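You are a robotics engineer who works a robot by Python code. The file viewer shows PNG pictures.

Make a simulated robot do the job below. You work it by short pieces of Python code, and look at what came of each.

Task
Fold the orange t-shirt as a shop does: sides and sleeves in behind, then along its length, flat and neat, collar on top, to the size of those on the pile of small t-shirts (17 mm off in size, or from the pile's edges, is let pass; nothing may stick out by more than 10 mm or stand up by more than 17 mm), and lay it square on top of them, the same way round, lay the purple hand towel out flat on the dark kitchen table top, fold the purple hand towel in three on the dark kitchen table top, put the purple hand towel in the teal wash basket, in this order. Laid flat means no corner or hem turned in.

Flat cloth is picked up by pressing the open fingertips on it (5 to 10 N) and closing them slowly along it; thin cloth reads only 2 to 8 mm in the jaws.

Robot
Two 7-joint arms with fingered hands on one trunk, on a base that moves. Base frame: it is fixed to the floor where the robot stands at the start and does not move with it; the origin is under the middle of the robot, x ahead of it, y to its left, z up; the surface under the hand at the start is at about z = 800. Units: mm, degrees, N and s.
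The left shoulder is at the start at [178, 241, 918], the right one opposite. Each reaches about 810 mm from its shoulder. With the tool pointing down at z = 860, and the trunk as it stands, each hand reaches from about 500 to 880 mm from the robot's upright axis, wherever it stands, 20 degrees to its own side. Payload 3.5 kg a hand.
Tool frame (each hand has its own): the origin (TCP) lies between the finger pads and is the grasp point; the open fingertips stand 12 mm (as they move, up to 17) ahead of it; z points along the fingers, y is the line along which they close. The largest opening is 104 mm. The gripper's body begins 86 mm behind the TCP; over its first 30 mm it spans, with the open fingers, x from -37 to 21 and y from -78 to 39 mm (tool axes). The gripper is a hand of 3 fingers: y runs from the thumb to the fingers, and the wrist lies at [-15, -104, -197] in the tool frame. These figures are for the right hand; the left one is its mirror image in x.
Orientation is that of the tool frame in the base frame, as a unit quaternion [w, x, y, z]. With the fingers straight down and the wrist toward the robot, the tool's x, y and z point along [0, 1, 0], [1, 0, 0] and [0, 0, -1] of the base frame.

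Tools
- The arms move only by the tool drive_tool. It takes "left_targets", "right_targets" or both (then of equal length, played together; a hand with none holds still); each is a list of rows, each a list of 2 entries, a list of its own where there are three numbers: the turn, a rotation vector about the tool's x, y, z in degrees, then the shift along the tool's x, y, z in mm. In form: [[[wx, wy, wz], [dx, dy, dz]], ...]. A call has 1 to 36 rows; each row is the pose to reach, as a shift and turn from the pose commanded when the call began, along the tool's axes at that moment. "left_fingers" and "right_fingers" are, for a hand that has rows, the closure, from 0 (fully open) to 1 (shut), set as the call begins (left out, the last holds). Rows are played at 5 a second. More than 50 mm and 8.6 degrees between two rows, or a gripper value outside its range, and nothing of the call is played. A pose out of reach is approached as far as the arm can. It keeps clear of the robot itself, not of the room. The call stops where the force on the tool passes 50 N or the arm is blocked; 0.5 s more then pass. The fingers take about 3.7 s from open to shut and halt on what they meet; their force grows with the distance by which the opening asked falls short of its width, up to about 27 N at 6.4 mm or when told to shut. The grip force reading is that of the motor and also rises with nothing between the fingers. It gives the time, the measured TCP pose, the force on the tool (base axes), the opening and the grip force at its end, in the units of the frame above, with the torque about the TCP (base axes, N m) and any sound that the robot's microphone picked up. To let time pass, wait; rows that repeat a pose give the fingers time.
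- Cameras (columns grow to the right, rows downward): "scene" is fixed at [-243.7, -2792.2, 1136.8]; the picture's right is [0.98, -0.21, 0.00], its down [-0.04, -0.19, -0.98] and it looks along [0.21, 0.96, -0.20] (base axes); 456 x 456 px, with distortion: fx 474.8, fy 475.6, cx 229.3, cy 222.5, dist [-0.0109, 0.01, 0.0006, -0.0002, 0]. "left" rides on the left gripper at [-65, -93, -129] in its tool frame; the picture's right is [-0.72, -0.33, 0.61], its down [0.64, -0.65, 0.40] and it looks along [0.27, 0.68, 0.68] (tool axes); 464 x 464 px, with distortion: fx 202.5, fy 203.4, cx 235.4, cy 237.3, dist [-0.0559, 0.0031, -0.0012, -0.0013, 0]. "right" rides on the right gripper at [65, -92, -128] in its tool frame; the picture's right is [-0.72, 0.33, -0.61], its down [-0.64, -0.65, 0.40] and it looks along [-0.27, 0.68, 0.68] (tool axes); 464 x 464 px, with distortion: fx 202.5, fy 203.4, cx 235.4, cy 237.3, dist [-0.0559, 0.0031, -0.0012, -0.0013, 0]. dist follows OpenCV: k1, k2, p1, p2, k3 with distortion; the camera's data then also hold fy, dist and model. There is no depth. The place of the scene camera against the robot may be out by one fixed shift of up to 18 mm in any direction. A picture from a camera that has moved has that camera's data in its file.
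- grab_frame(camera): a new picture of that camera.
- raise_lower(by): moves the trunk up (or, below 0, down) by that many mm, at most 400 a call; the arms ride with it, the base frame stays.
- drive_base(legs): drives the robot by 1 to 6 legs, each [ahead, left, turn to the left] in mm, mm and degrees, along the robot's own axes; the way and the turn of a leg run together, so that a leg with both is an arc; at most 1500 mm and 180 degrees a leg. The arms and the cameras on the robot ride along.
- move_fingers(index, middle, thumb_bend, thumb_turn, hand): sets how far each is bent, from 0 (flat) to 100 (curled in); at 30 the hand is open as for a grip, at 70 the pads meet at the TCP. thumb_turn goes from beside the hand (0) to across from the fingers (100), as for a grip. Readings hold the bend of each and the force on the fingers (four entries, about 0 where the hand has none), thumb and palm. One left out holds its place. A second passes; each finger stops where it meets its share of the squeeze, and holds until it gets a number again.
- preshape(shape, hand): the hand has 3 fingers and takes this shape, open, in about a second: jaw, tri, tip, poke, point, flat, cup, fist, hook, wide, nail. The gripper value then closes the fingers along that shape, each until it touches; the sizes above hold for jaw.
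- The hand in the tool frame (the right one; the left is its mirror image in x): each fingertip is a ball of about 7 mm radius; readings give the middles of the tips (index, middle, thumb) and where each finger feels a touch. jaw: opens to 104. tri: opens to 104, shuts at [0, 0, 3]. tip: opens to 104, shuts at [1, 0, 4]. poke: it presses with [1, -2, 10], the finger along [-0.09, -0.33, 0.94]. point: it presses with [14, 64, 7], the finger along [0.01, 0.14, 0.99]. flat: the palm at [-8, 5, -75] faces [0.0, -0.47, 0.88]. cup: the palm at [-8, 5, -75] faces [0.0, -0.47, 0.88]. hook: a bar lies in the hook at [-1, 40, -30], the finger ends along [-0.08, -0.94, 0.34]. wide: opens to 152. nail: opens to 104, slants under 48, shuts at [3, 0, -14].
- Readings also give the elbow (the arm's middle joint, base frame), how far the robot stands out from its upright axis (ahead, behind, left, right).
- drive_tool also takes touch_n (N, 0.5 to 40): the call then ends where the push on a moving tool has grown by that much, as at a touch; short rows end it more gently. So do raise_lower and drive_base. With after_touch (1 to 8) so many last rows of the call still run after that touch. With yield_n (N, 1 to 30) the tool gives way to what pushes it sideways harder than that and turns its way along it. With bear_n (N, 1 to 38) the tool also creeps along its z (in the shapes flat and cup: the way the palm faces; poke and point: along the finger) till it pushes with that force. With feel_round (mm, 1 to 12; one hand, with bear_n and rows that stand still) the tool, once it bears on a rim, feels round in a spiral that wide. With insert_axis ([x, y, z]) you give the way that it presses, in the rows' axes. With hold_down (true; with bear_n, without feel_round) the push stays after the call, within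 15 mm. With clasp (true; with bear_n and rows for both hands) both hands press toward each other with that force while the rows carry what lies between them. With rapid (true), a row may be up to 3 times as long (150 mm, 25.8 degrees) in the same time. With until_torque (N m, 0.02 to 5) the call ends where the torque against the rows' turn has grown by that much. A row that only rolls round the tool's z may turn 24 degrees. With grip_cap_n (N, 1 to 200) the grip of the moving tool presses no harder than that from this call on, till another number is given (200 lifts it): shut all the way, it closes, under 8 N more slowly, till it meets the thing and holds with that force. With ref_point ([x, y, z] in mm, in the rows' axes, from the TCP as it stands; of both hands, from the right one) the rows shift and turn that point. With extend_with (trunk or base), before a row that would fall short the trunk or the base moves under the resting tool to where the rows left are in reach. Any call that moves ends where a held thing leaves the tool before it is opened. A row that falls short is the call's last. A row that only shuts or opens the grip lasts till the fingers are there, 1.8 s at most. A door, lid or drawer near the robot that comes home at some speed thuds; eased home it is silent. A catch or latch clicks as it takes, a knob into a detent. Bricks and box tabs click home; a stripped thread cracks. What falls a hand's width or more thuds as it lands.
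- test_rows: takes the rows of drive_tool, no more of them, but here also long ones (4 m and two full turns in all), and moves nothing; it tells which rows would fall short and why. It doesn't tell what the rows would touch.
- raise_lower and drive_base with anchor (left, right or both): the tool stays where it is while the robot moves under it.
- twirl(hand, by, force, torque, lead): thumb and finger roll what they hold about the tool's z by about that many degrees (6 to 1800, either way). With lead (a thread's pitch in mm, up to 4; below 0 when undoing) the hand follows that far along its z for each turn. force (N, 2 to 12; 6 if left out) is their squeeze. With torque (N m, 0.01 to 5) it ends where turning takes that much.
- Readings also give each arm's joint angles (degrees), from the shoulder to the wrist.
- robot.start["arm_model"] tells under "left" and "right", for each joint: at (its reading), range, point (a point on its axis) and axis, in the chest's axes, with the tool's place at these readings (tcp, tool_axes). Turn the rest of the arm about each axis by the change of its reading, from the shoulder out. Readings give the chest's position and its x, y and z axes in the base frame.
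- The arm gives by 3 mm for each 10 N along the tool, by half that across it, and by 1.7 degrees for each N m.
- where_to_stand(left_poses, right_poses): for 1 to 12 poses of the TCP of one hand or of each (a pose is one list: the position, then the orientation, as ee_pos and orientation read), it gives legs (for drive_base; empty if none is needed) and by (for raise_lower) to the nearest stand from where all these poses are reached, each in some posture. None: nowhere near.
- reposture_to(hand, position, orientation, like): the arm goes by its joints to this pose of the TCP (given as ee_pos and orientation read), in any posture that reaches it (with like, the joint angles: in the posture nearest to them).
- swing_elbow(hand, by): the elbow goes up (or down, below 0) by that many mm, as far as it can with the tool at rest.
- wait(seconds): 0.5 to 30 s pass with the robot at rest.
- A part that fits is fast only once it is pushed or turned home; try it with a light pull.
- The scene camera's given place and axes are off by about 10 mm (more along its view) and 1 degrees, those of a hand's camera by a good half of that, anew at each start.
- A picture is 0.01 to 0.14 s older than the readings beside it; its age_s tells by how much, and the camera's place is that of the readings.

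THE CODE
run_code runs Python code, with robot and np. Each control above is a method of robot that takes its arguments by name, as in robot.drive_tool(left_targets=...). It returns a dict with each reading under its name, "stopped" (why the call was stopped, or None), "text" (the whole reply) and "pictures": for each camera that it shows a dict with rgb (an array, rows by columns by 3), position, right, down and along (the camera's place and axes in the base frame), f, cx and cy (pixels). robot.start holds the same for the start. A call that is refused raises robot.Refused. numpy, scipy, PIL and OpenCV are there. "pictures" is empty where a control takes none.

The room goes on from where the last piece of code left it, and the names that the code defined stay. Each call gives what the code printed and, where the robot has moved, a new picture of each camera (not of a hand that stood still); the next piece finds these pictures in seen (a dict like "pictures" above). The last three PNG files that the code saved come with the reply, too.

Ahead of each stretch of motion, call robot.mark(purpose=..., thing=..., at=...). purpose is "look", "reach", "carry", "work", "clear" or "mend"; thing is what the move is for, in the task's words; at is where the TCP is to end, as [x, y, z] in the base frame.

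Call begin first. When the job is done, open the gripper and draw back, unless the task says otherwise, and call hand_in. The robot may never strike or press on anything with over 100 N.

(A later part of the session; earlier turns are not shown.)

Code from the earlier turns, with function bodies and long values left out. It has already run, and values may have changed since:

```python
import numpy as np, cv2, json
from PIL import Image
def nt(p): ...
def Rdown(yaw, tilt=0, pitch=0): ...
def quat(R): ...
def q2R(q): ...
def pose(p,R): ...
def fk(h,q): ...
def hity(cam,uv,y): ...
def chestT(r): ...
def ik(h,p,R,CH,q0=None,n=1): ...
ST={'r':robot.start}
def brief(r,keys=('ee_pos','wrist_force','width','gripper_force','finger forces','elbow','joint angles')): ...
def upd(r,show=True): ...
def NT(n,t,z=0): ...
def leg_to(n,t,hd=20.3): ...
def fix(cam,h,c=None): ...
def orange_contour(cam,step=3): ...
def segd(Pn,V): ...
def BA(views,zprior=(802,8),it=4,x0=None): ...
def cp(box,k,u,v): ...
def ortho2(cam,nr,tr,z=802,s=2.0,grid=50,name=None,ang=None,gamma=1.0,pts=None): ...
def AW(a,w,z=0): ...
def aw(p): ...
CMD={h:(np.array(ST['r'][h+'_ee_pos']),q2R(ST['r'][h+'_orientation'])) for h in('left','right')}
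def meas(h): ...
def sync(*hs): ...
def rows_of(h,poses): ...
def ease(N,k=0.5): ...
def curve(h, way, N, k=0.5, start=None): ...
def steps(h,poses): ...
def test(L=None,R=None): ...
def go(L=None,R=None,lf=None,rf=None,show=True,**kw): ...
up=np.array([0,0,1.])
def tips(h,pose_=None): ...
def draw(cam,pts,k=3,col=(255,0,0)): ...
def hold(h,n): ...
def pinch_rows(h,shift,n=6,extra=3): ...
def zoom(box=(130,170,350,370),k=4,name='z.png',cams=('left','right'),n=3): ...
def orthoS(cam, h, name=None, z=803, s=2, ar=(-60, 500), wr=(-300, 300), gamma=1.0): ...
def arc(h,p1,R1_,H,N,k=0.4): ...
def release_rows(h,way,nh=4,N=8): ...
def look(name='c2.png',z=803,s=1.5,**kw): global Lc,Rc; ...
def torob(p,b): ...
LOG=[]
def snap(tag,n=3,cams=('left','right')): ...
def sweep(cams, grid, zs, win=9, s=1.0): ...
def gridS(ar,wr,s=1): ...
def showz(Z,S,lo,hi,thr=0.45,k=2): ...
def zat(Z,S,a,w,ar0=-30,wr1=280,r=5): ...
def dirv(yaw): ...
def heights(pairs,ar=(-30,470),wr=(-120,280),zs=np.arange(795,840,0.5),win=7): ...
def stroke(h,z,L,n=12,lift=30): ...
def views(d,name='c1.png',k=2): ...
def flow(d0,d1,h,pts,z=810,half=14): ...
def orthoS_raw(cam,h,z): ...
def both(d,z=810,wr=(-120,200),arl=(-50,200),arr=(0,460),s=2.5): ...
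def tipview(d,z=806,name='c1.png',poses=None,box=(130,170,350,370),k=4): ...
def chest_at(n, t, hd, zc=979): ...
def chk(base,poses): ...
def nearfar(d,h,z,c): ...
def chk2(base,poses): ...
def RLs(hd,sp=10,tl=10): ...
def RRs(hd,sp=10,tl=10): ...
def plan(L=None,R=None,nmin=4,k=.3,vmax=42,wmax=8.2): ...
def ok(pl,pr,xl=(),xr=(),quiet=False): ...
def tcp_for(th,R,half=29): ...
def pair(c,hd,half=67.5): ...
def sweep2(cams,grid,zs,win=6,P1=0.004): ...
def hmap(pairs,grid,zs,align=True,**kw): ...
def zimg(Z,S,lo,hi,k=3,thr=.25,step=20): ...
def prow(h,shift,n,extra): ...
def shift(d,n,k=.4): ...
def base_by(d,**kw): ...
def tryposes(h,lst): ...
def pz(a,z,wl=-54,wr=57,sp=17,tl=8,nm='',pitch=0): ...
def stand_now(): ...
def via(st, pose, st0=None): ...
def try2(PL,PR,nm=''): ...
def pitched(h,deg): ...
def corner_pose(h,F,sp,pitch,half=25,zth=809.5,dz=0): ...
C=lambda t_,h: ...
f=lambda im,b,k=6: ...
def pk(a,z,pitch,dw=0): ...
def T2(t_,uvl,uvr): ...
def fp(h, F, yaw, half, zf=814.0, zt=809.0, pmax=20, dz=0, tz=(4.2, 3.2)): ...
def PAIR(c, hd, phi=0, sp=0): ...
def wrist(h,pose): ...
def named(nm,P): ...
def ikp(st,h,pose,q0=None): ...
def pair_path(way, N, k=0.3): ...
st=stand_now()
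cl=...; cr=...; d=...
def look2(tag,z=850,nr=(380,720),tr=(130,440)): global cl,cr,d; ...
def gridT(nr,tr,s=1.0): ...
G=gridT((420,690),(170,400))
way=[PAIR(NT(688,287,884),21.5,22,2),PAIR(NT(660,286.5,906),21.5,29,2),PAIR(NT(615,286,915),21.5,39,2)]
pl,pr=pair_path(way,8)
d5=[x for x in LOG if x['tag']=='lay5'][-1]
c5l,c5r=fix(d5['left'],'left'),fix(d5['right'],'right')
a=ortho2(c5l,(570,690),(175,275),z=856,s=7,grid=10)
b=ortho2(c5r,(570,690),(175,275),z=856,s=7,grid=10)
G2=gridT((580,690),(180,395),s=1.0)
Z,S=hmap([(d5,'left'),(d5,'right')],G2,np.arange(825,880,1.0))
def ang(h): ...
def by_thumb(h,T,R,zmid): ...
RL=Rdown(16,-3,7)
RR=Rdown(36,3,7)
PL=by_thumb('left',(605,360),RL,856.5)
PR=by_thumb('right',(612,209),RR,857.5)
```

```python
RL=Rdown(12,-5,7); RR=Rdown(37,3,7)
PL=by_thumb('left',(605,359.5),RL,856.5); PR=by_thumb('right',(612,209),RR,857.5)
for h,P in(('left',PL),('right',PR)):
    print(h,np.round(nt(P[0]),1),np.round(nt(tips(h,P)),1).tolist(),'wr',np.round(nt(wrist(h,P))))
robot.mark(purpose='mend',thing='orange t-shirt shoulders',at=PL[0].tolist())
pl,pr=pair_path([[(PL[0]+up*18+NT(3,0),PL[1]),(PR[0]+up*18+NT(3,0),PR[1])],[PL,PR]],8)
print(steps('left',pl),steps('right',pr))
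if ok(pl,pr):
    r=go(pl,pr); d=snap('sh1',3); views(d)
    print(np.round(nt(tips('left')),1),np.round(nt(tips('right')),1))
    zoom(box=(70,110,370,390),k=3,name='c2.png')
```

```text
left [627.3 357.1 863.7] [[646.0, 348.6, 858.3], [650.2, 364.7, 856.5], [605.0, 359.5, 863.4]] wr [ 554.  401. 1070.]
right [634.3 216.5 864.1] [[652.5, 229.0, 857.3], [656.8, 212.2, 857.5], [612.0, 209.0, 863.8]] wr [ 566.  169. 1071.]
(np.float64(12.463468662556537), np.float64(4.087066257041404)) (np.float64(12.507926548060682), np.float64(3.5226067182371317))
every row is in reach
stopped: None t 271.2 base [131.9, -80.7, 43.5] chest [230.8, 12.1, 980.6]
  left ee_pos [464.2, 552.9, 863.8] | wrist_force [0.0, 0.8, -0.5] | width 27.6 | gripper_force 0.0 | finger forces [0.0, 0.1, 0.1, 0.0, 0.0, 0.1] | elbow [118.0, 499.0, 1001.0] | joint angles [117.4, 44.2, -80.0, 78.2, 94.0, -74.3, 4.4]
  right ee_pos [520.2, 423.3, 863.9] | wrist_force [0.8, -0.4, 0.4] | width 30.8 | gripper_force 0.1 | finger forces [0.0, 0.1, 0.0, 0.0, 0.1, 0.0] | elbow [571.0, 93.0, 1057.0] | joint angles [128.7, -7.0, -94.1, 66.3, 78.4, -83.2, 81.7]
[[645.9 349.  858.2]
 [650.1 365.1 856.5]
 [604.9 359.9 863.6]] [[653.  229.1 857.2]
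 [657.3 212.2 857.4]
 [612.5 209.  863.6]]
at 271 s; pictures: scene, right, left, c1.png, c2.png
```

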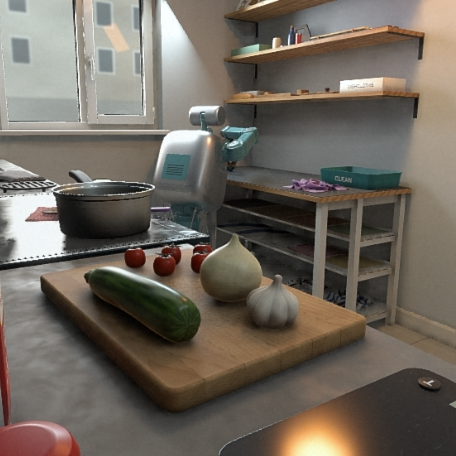

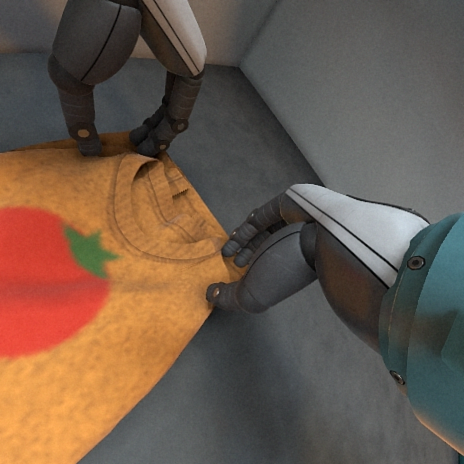

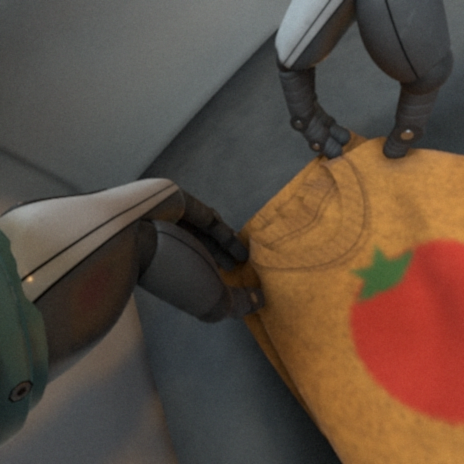

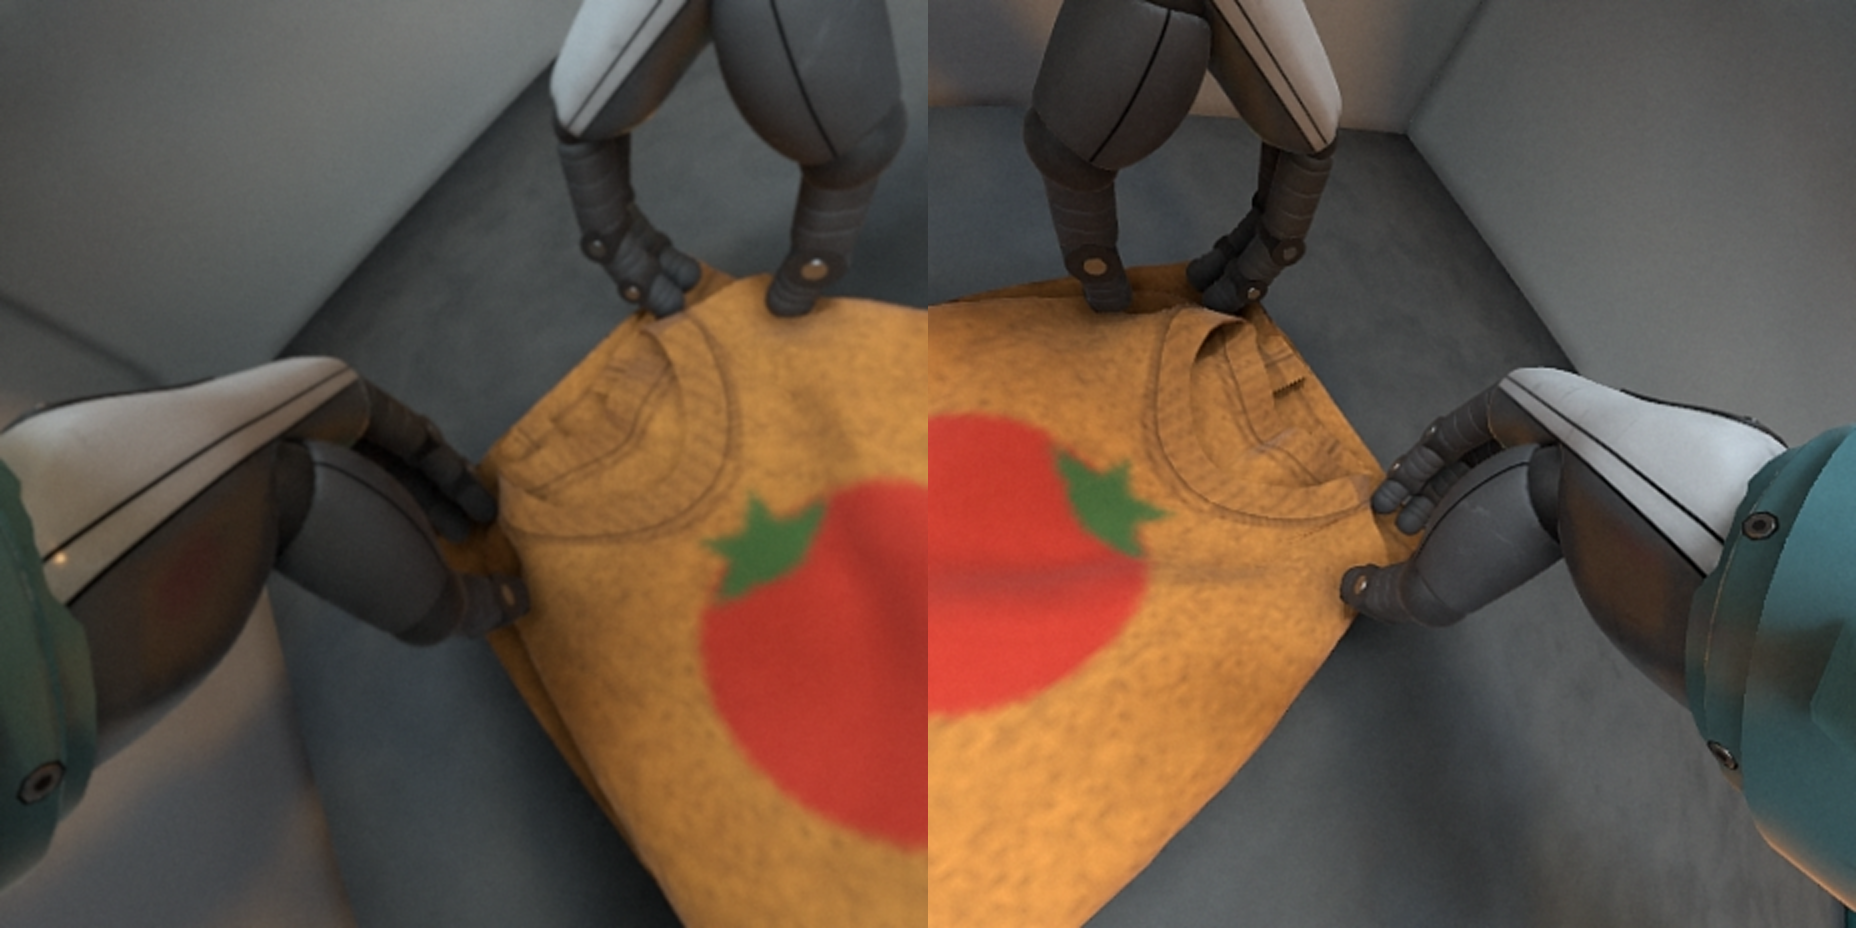

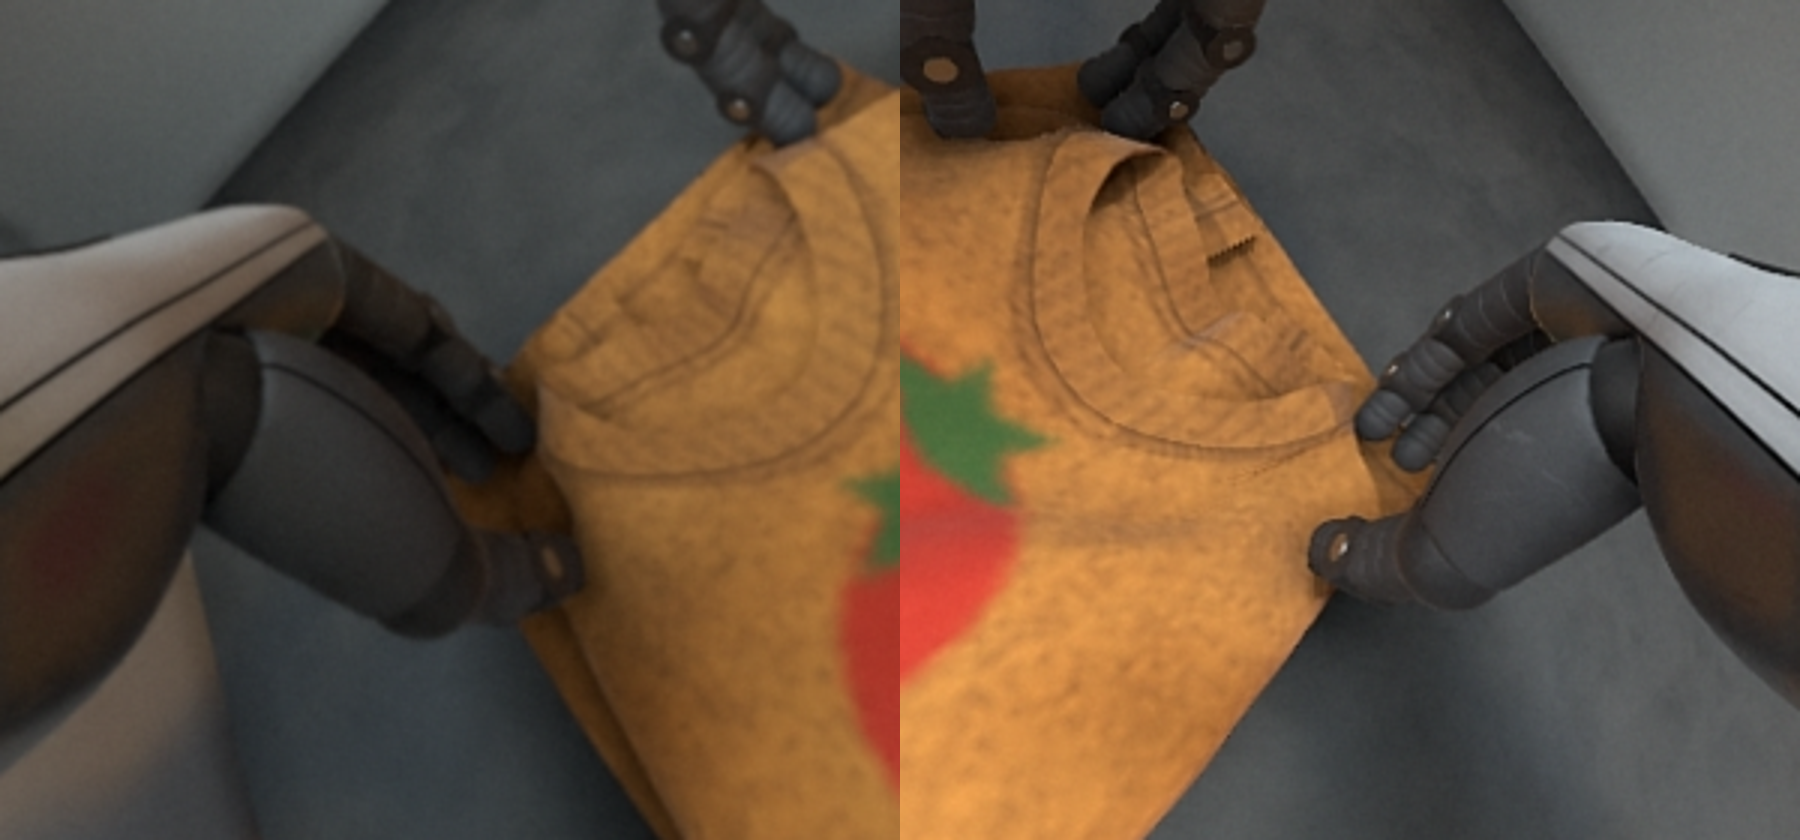

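```python
Z,S=hmap([(d,'left'),(d,'right')],G2,np.arange(825,880,1.0))
Image.fromarray(zimg(Z,S,835,870,k=7,step=8)).save('c3.png')
ims=[]
for h,o,box in(('left','right',(290,90,440,190)),('right','left',(60,95,210,195))):
    tp=tips(o); k=6
    ims.append(draw(fix(d[h],h),np.vstack([tp,tp-up*7]),k=k)[box[1]*k:box[3]*k,box[0]*k:box[2]*k])
Image.fromarray(np.hstack(ims)).save('c1.png')
```

```text
shift 0;
at 271 s; pictures: c3.png, c1.png
```

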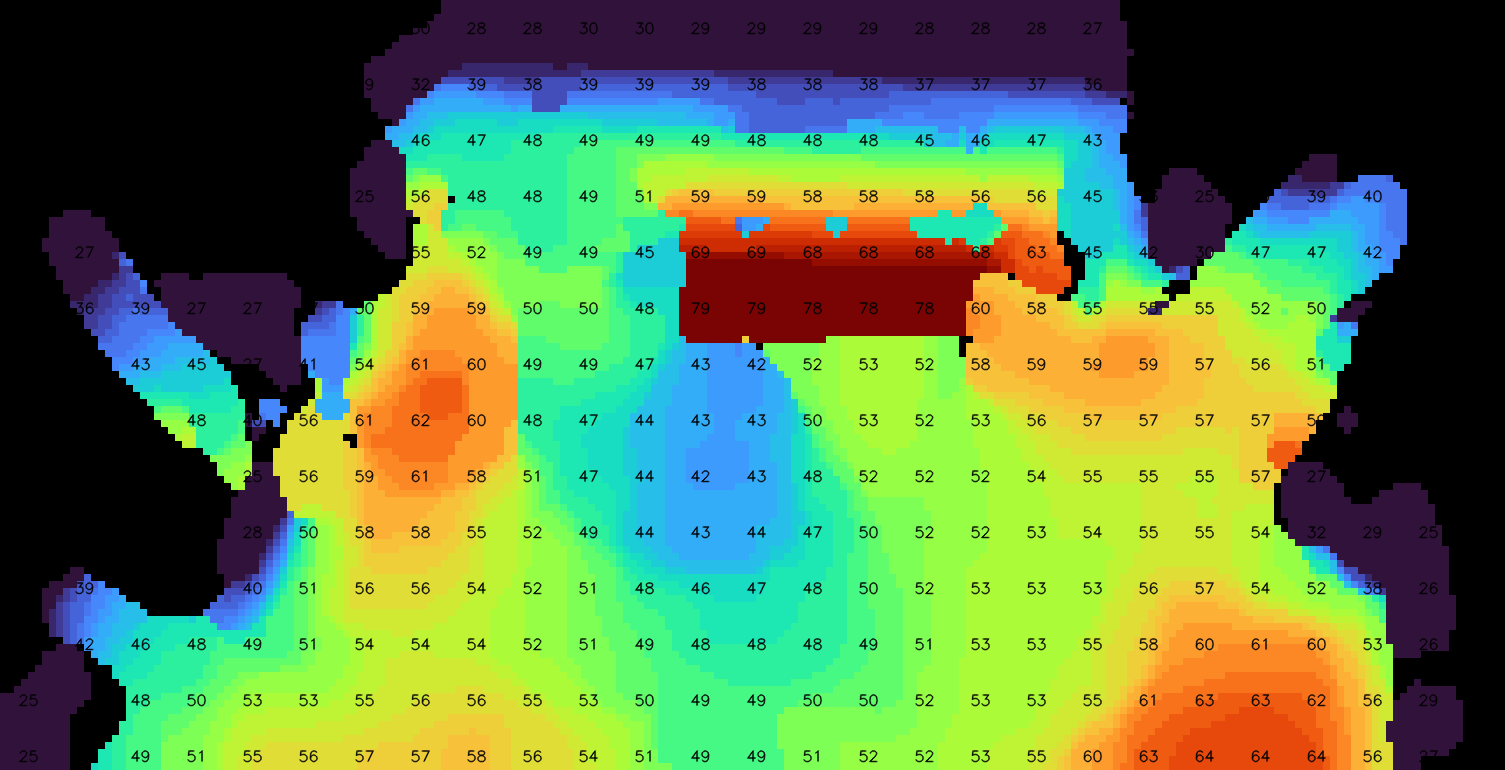

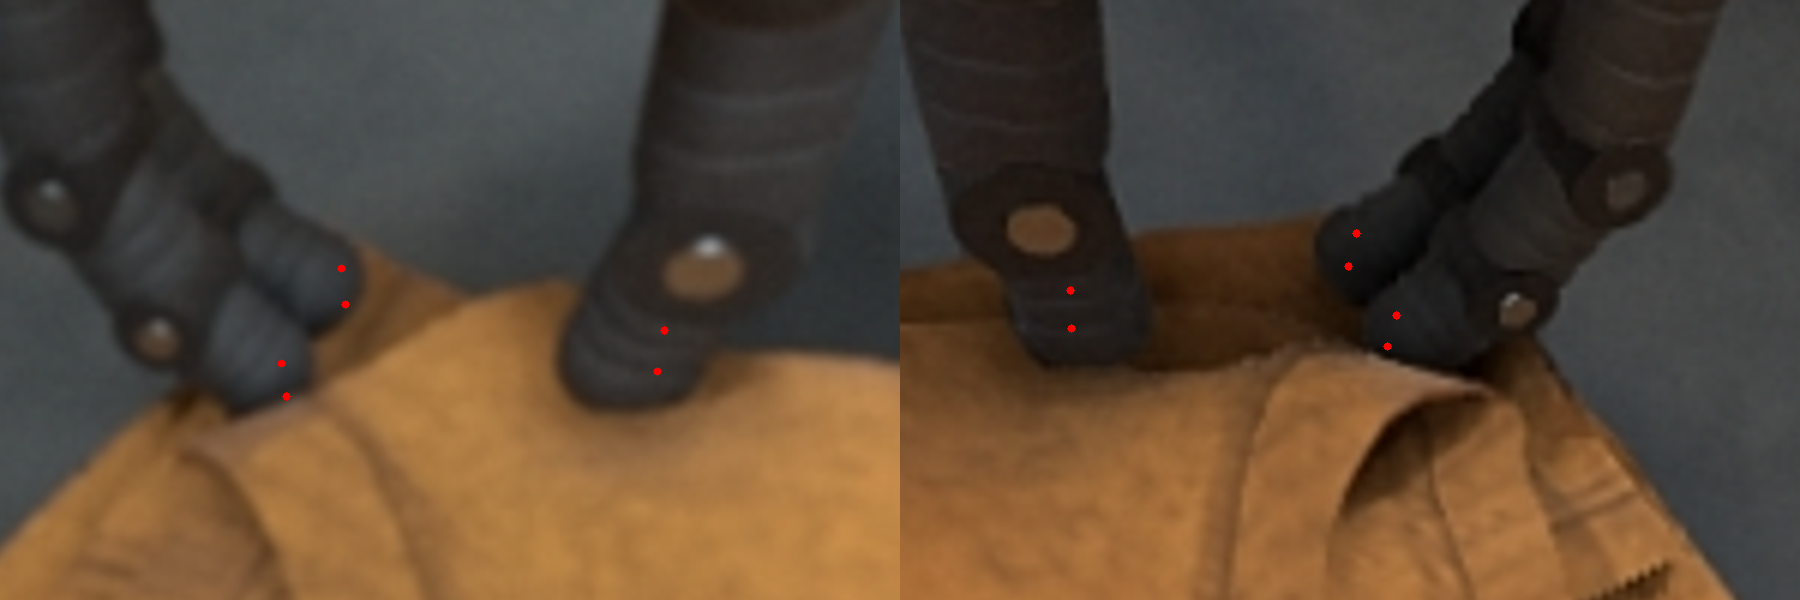

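```python
robot.mark(purpose='mend',thing='orange t-shirt shoulders',at=(PL[0]+NT(-12,0)).tolist())
def prow2(h,shift,dz,n,extra):
    p,R=CMD[h]; dd=R[:,1]*[1,1,0]; return [(p+dd*shift*min(1,(i+1)/n)+up*dz*min(1,(i+1)/2),R) for i in range(n+extra)]
pl=prow2('left',-12,-2.5,5,3); pr=prow2('right',-13.5,-2.5,5,3)
r=go(pl,pr,lf=1,rf=1); d=snap('sh2',3); views(d)
print(np.round(nt(tips('left')),1),np.round(nt(tips('right')),1))
zoom(box=(70,110,370,390),k=3,name='c2.png')
```

```text
stopped: None t 273.3 base [131.8, -80.7, 43.5] chest [230.5, 11.9, 980.8]
  left ee_pos [452.3, 550.4, 862.8] | wrist_force [-0.3, 1.2, 2.2] | width 0.0 | gripper_force 26.8 | finger forces [0.1, 0.1, 0.0, 0.0, 0.1, 0.0] | elbow [106.0, 500.0, 999.0] | joint angles [117.1, 46.6, -79.7, 81.4, 94.0, -74.3, 5.3]
  right ee_pos [509.6, 415.1, 861.9] | wrist_force [0.8, 0.4, 1.2] | width 0.0 | gripper_force 27.0 | finger forces [0.1, 0.0, 0.1, 0.0, 0.1, 0.1] | elbow [576.0, 92.0, 1049.0] | joint angles [126.8, -6.1, -91.1, 70.3, 75.3, -86.1, 84.1]
[[623.4 351.4 857.3]
 [611.4 369.6 861.9]
 [609.8 360.5 859.7]] [[624.3 219.9 857. ]
 [627.  201.2 858.3]
 [614.7 209.  859. ]]
at 277 s; pictures: scene, right, left, c1.png, c2.png
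```

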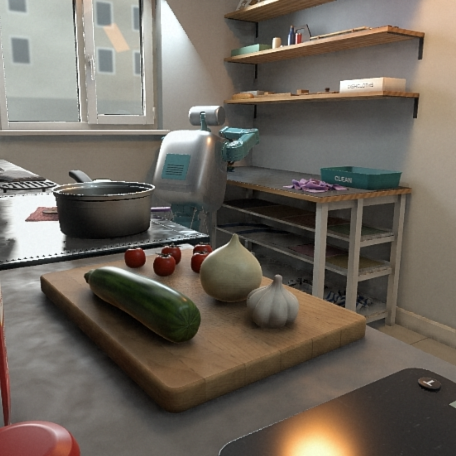

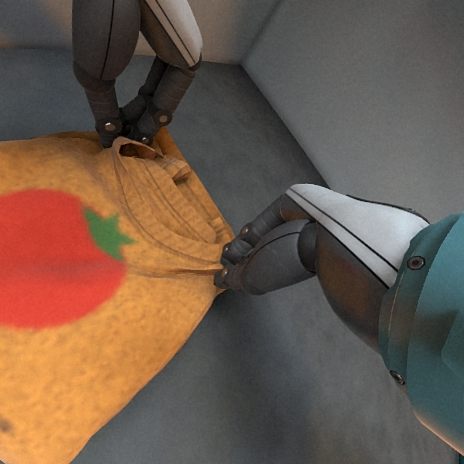

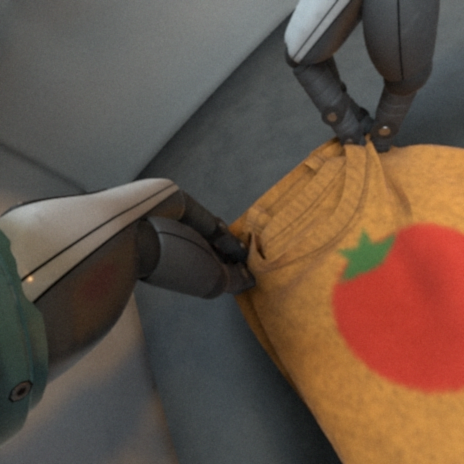

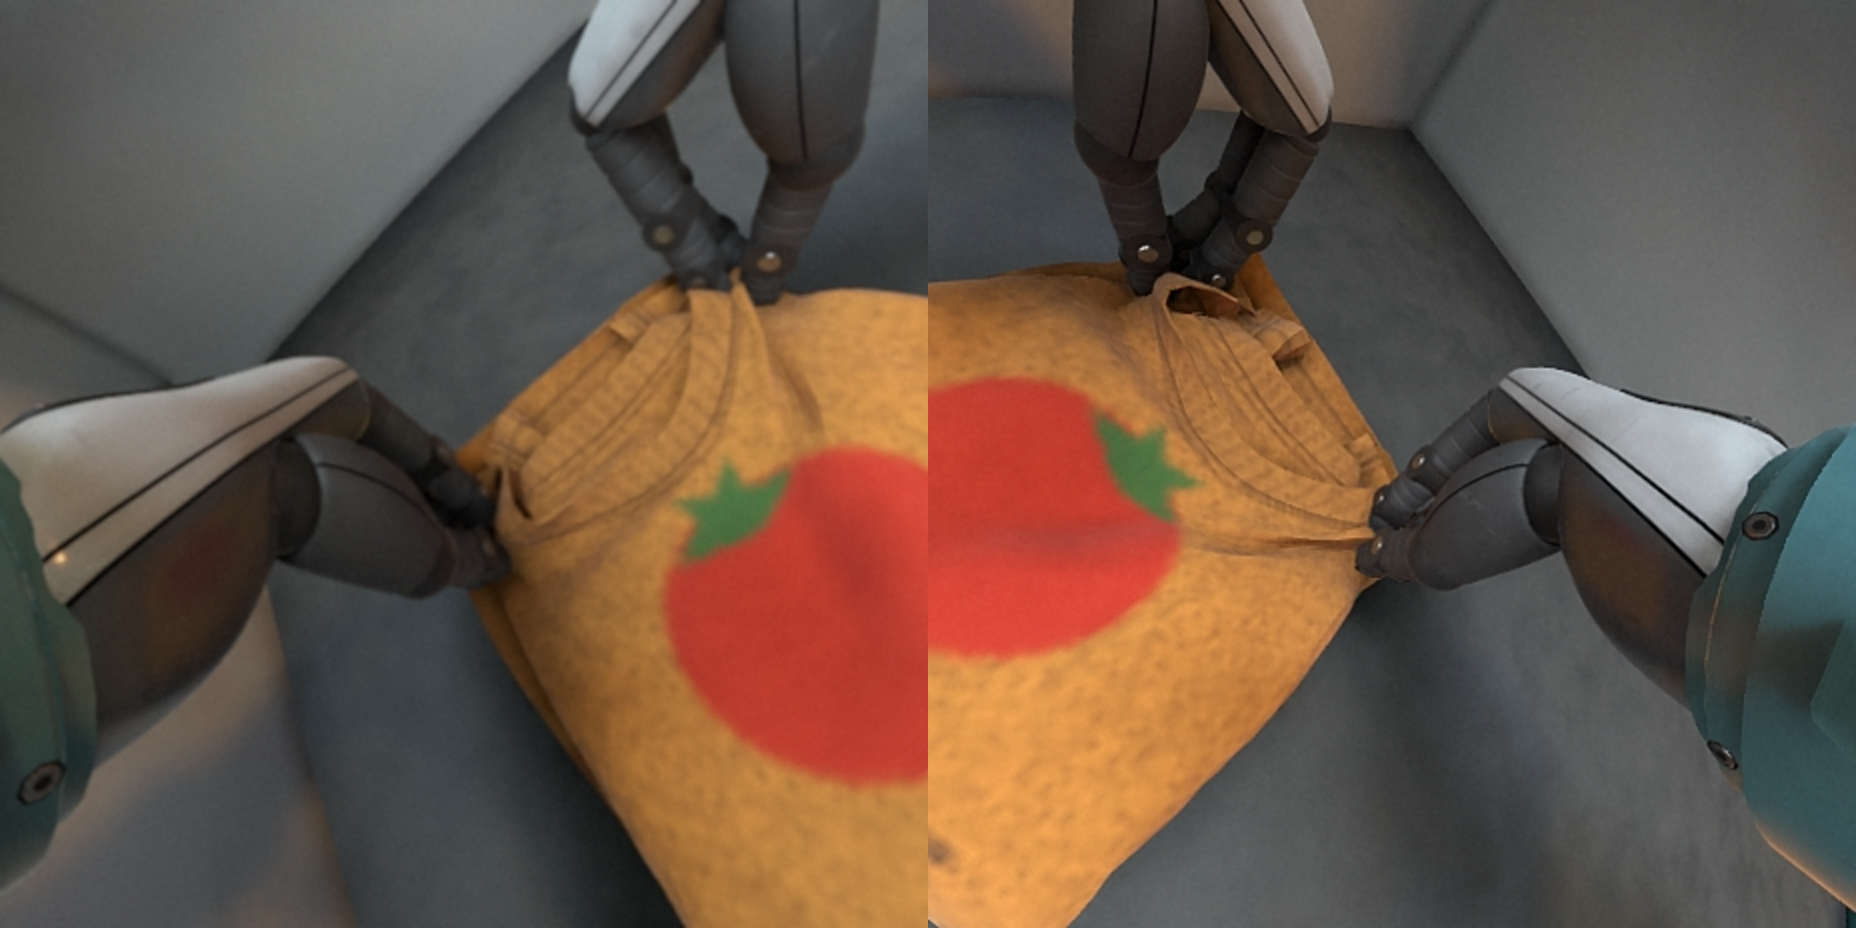

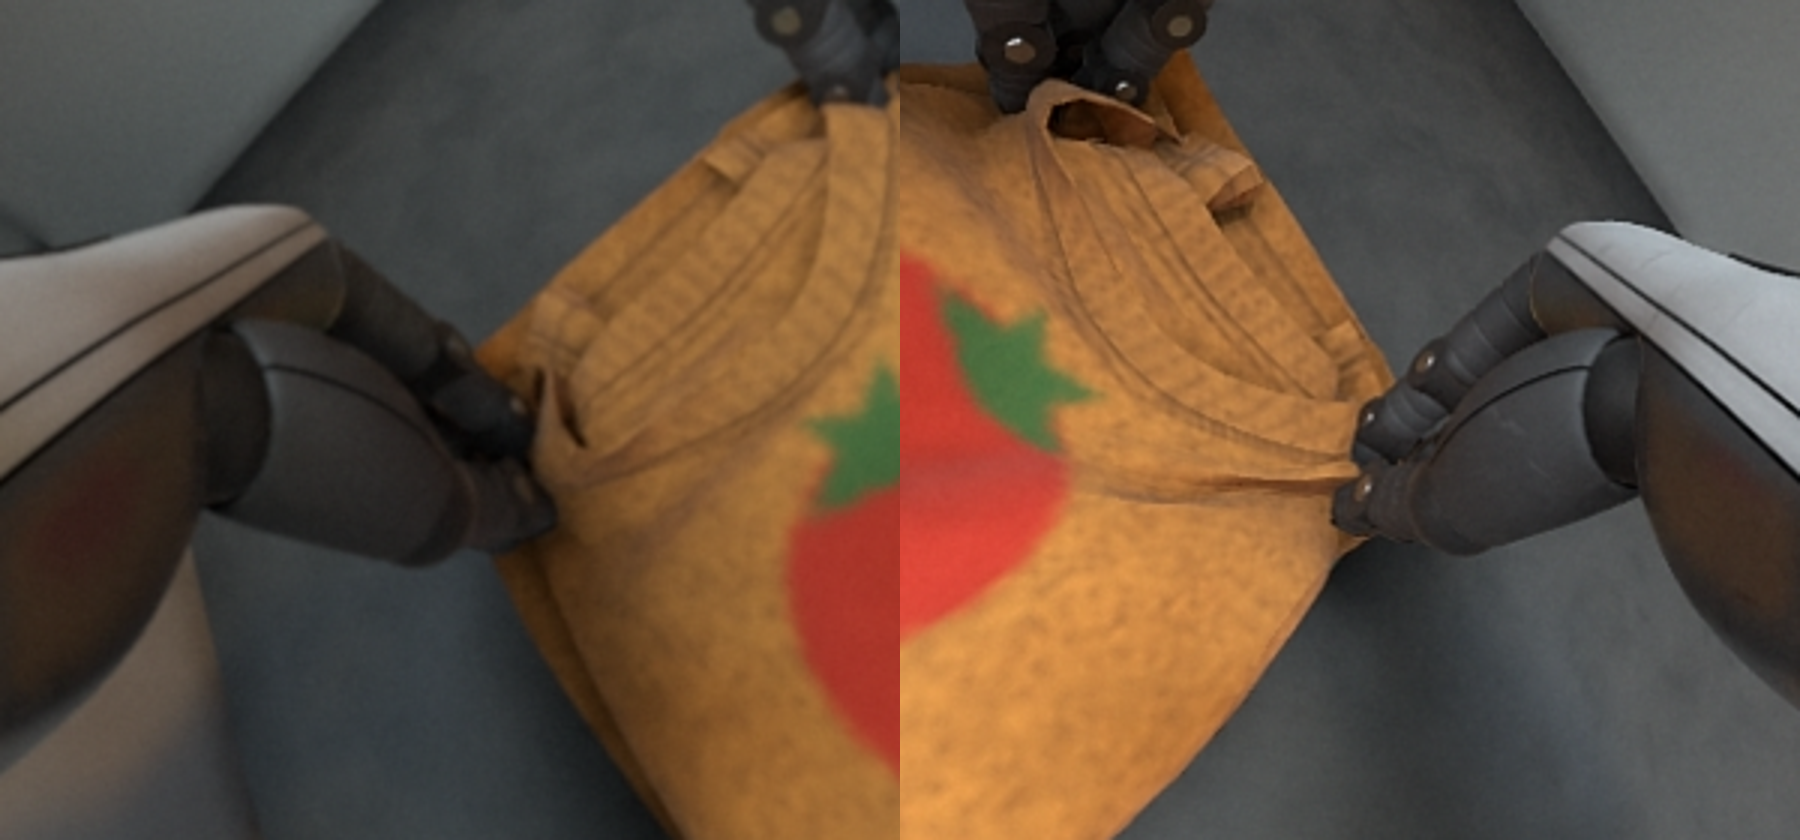

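```python
cl=fix(d['left'],'left');cr=fix(d['right'],'right')
a=ortho2(cl,(540,700),(180,400),z=848,s=4,grid=20); b=ortho2(cr,(540,700),(180,400),z=848,s=4,grid=20)
a5=ortho2(c5l,(540,700),(180,400),z=848,s=4,grid=20); b5=ortho2(c5r,(540,700),(180,400),z=848,s=4,grid=20)
Image.fromarray(np.vstack([np.hstack([a,b]),np.hstack([a5,b5])])).save('c1.png')
```

```text
at 277 s; pictures: c1.png
```

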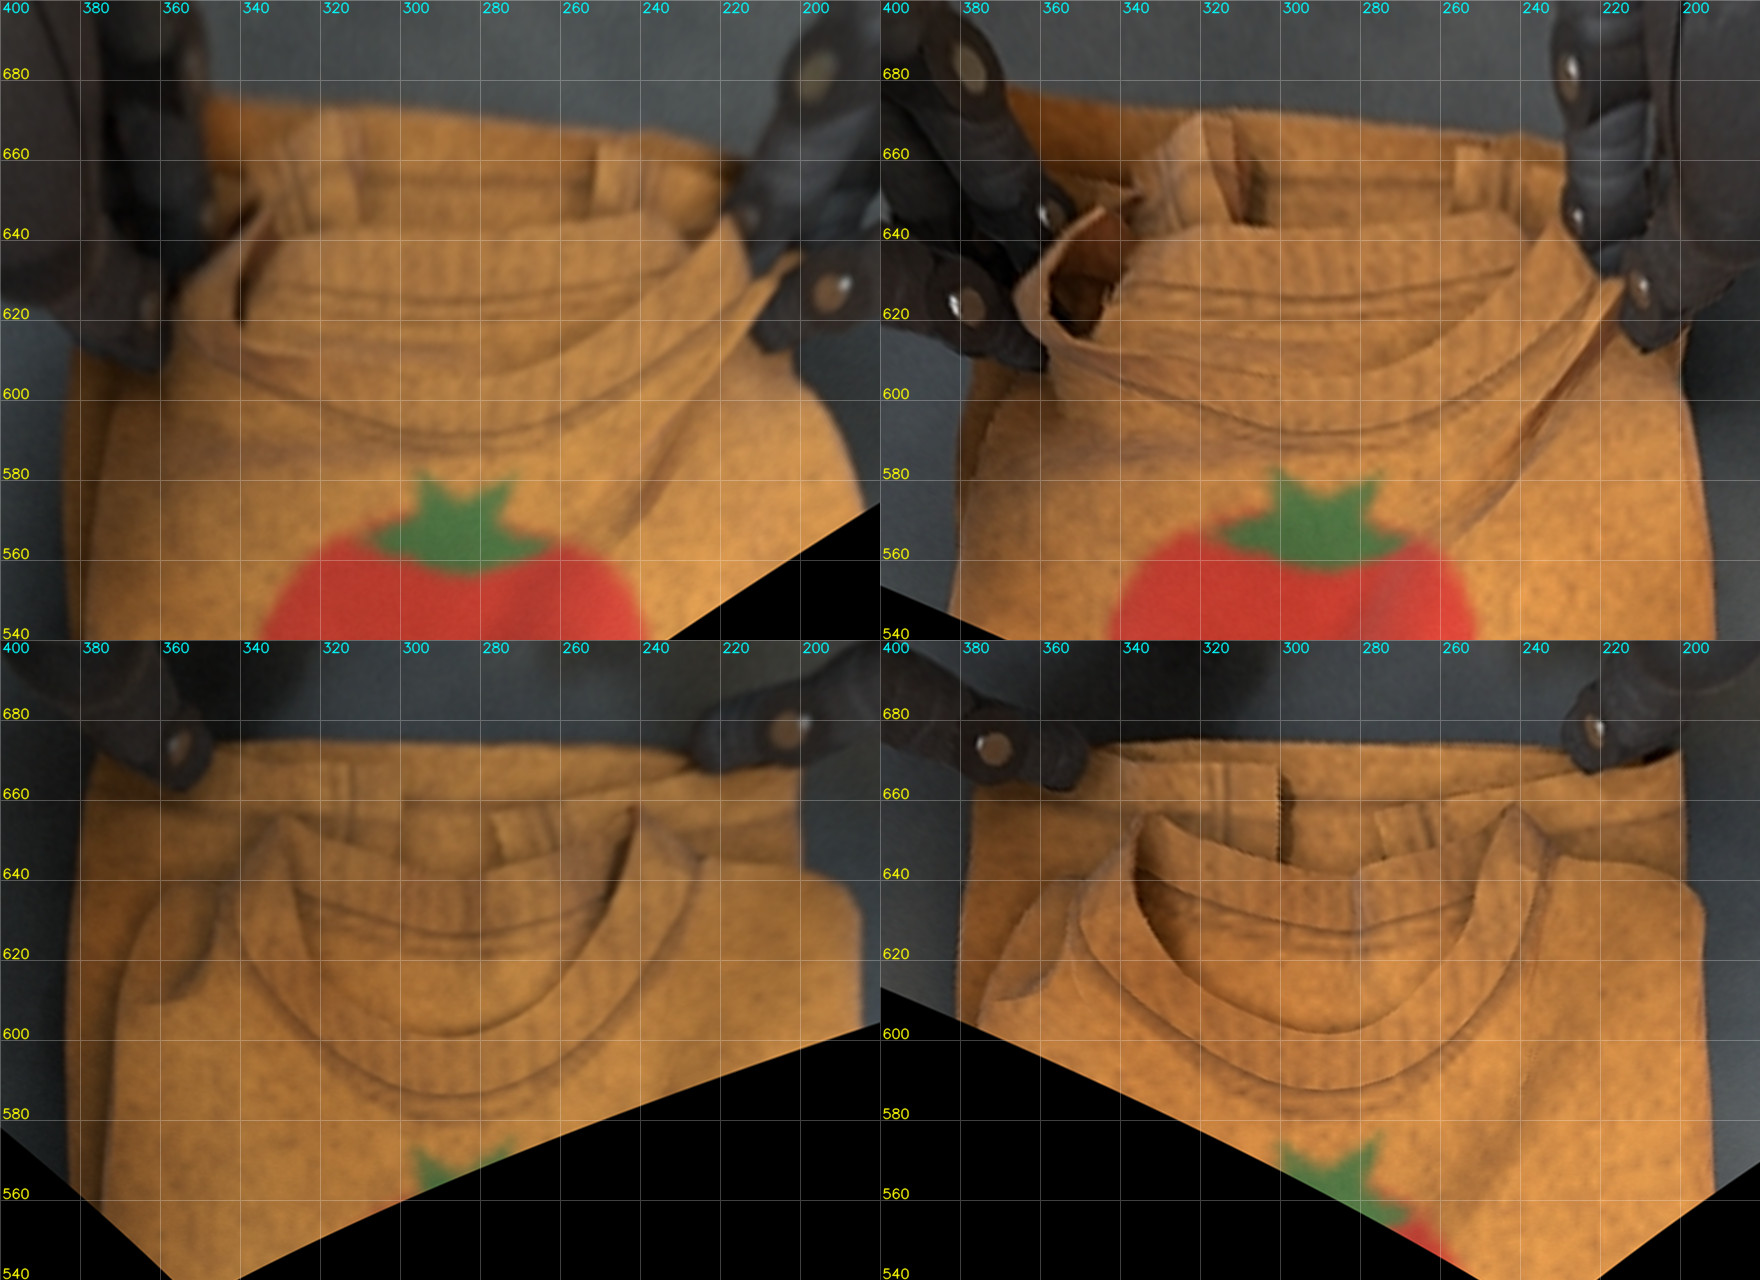

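```python
sync()
def shifted(h,dn,dt,dz): return (CMD[h][0]+NT(dn,dt,dz),CMD[h][1])
pl,pr=pair_path([[shifted('left',3,-3,20),shifted('right',3,4,20)]],4)
r=go(pl,pr); d=snap('sh3',3); views(d)
cl=fix(d['left'],'left');cr=fix(d['right'],'right')
a=ortho2(cl,(540,700),(180,400),z=848,s=4,grid=20); b=ortho2(cr,(540,700),(180,400),z=848,s=4,grid=20)
Image.fromarray(np.hstack([a,b])).save('c2.png')
Z,S=hmap([(d,'left'),(d,'right')],G2,np.arange(825,900,1.0))
Image.fromarray(zimg(Z,S,835,885,k=7,step=8)).save('c3.png')
```

```text
stopped: None t 280.6 base [131.9, -80.7, 43.5] chest [230.8, 12.2, 980.7]
  left ee_pos [456.5, 548.3, 881.3] | wrist_force [-0.7, -0.3, -1.5] | width 0.0 | gripper_force 27.2 | finger forces [0.0, 0.1, 0.1, 0.0, 0.0, 0.0] | elbow [113.0, 499.0, 1007.0] | joint angles [118.8, 45.1, -78.9, 79.7, 94.5, -76.6, 5.4]
  right ee_pos [510.8, 420.0, 881.3] | wrist_force [0.4, -0.2, -0.5] | width 0.0 | gripper_force 27.2 | finger forces [0.0, 0.0, 0.0, 0.0, 0.1, 0.0] | elbow [569.0, 94.0, 1057.0] | joint angles [128.3, -7.4, -89.5, 66.6, 76.3, -87.4, 81.4]
shift 0;
at 282 s; pictures: scene, right, left, c1.png, c2.png, c3.png
```

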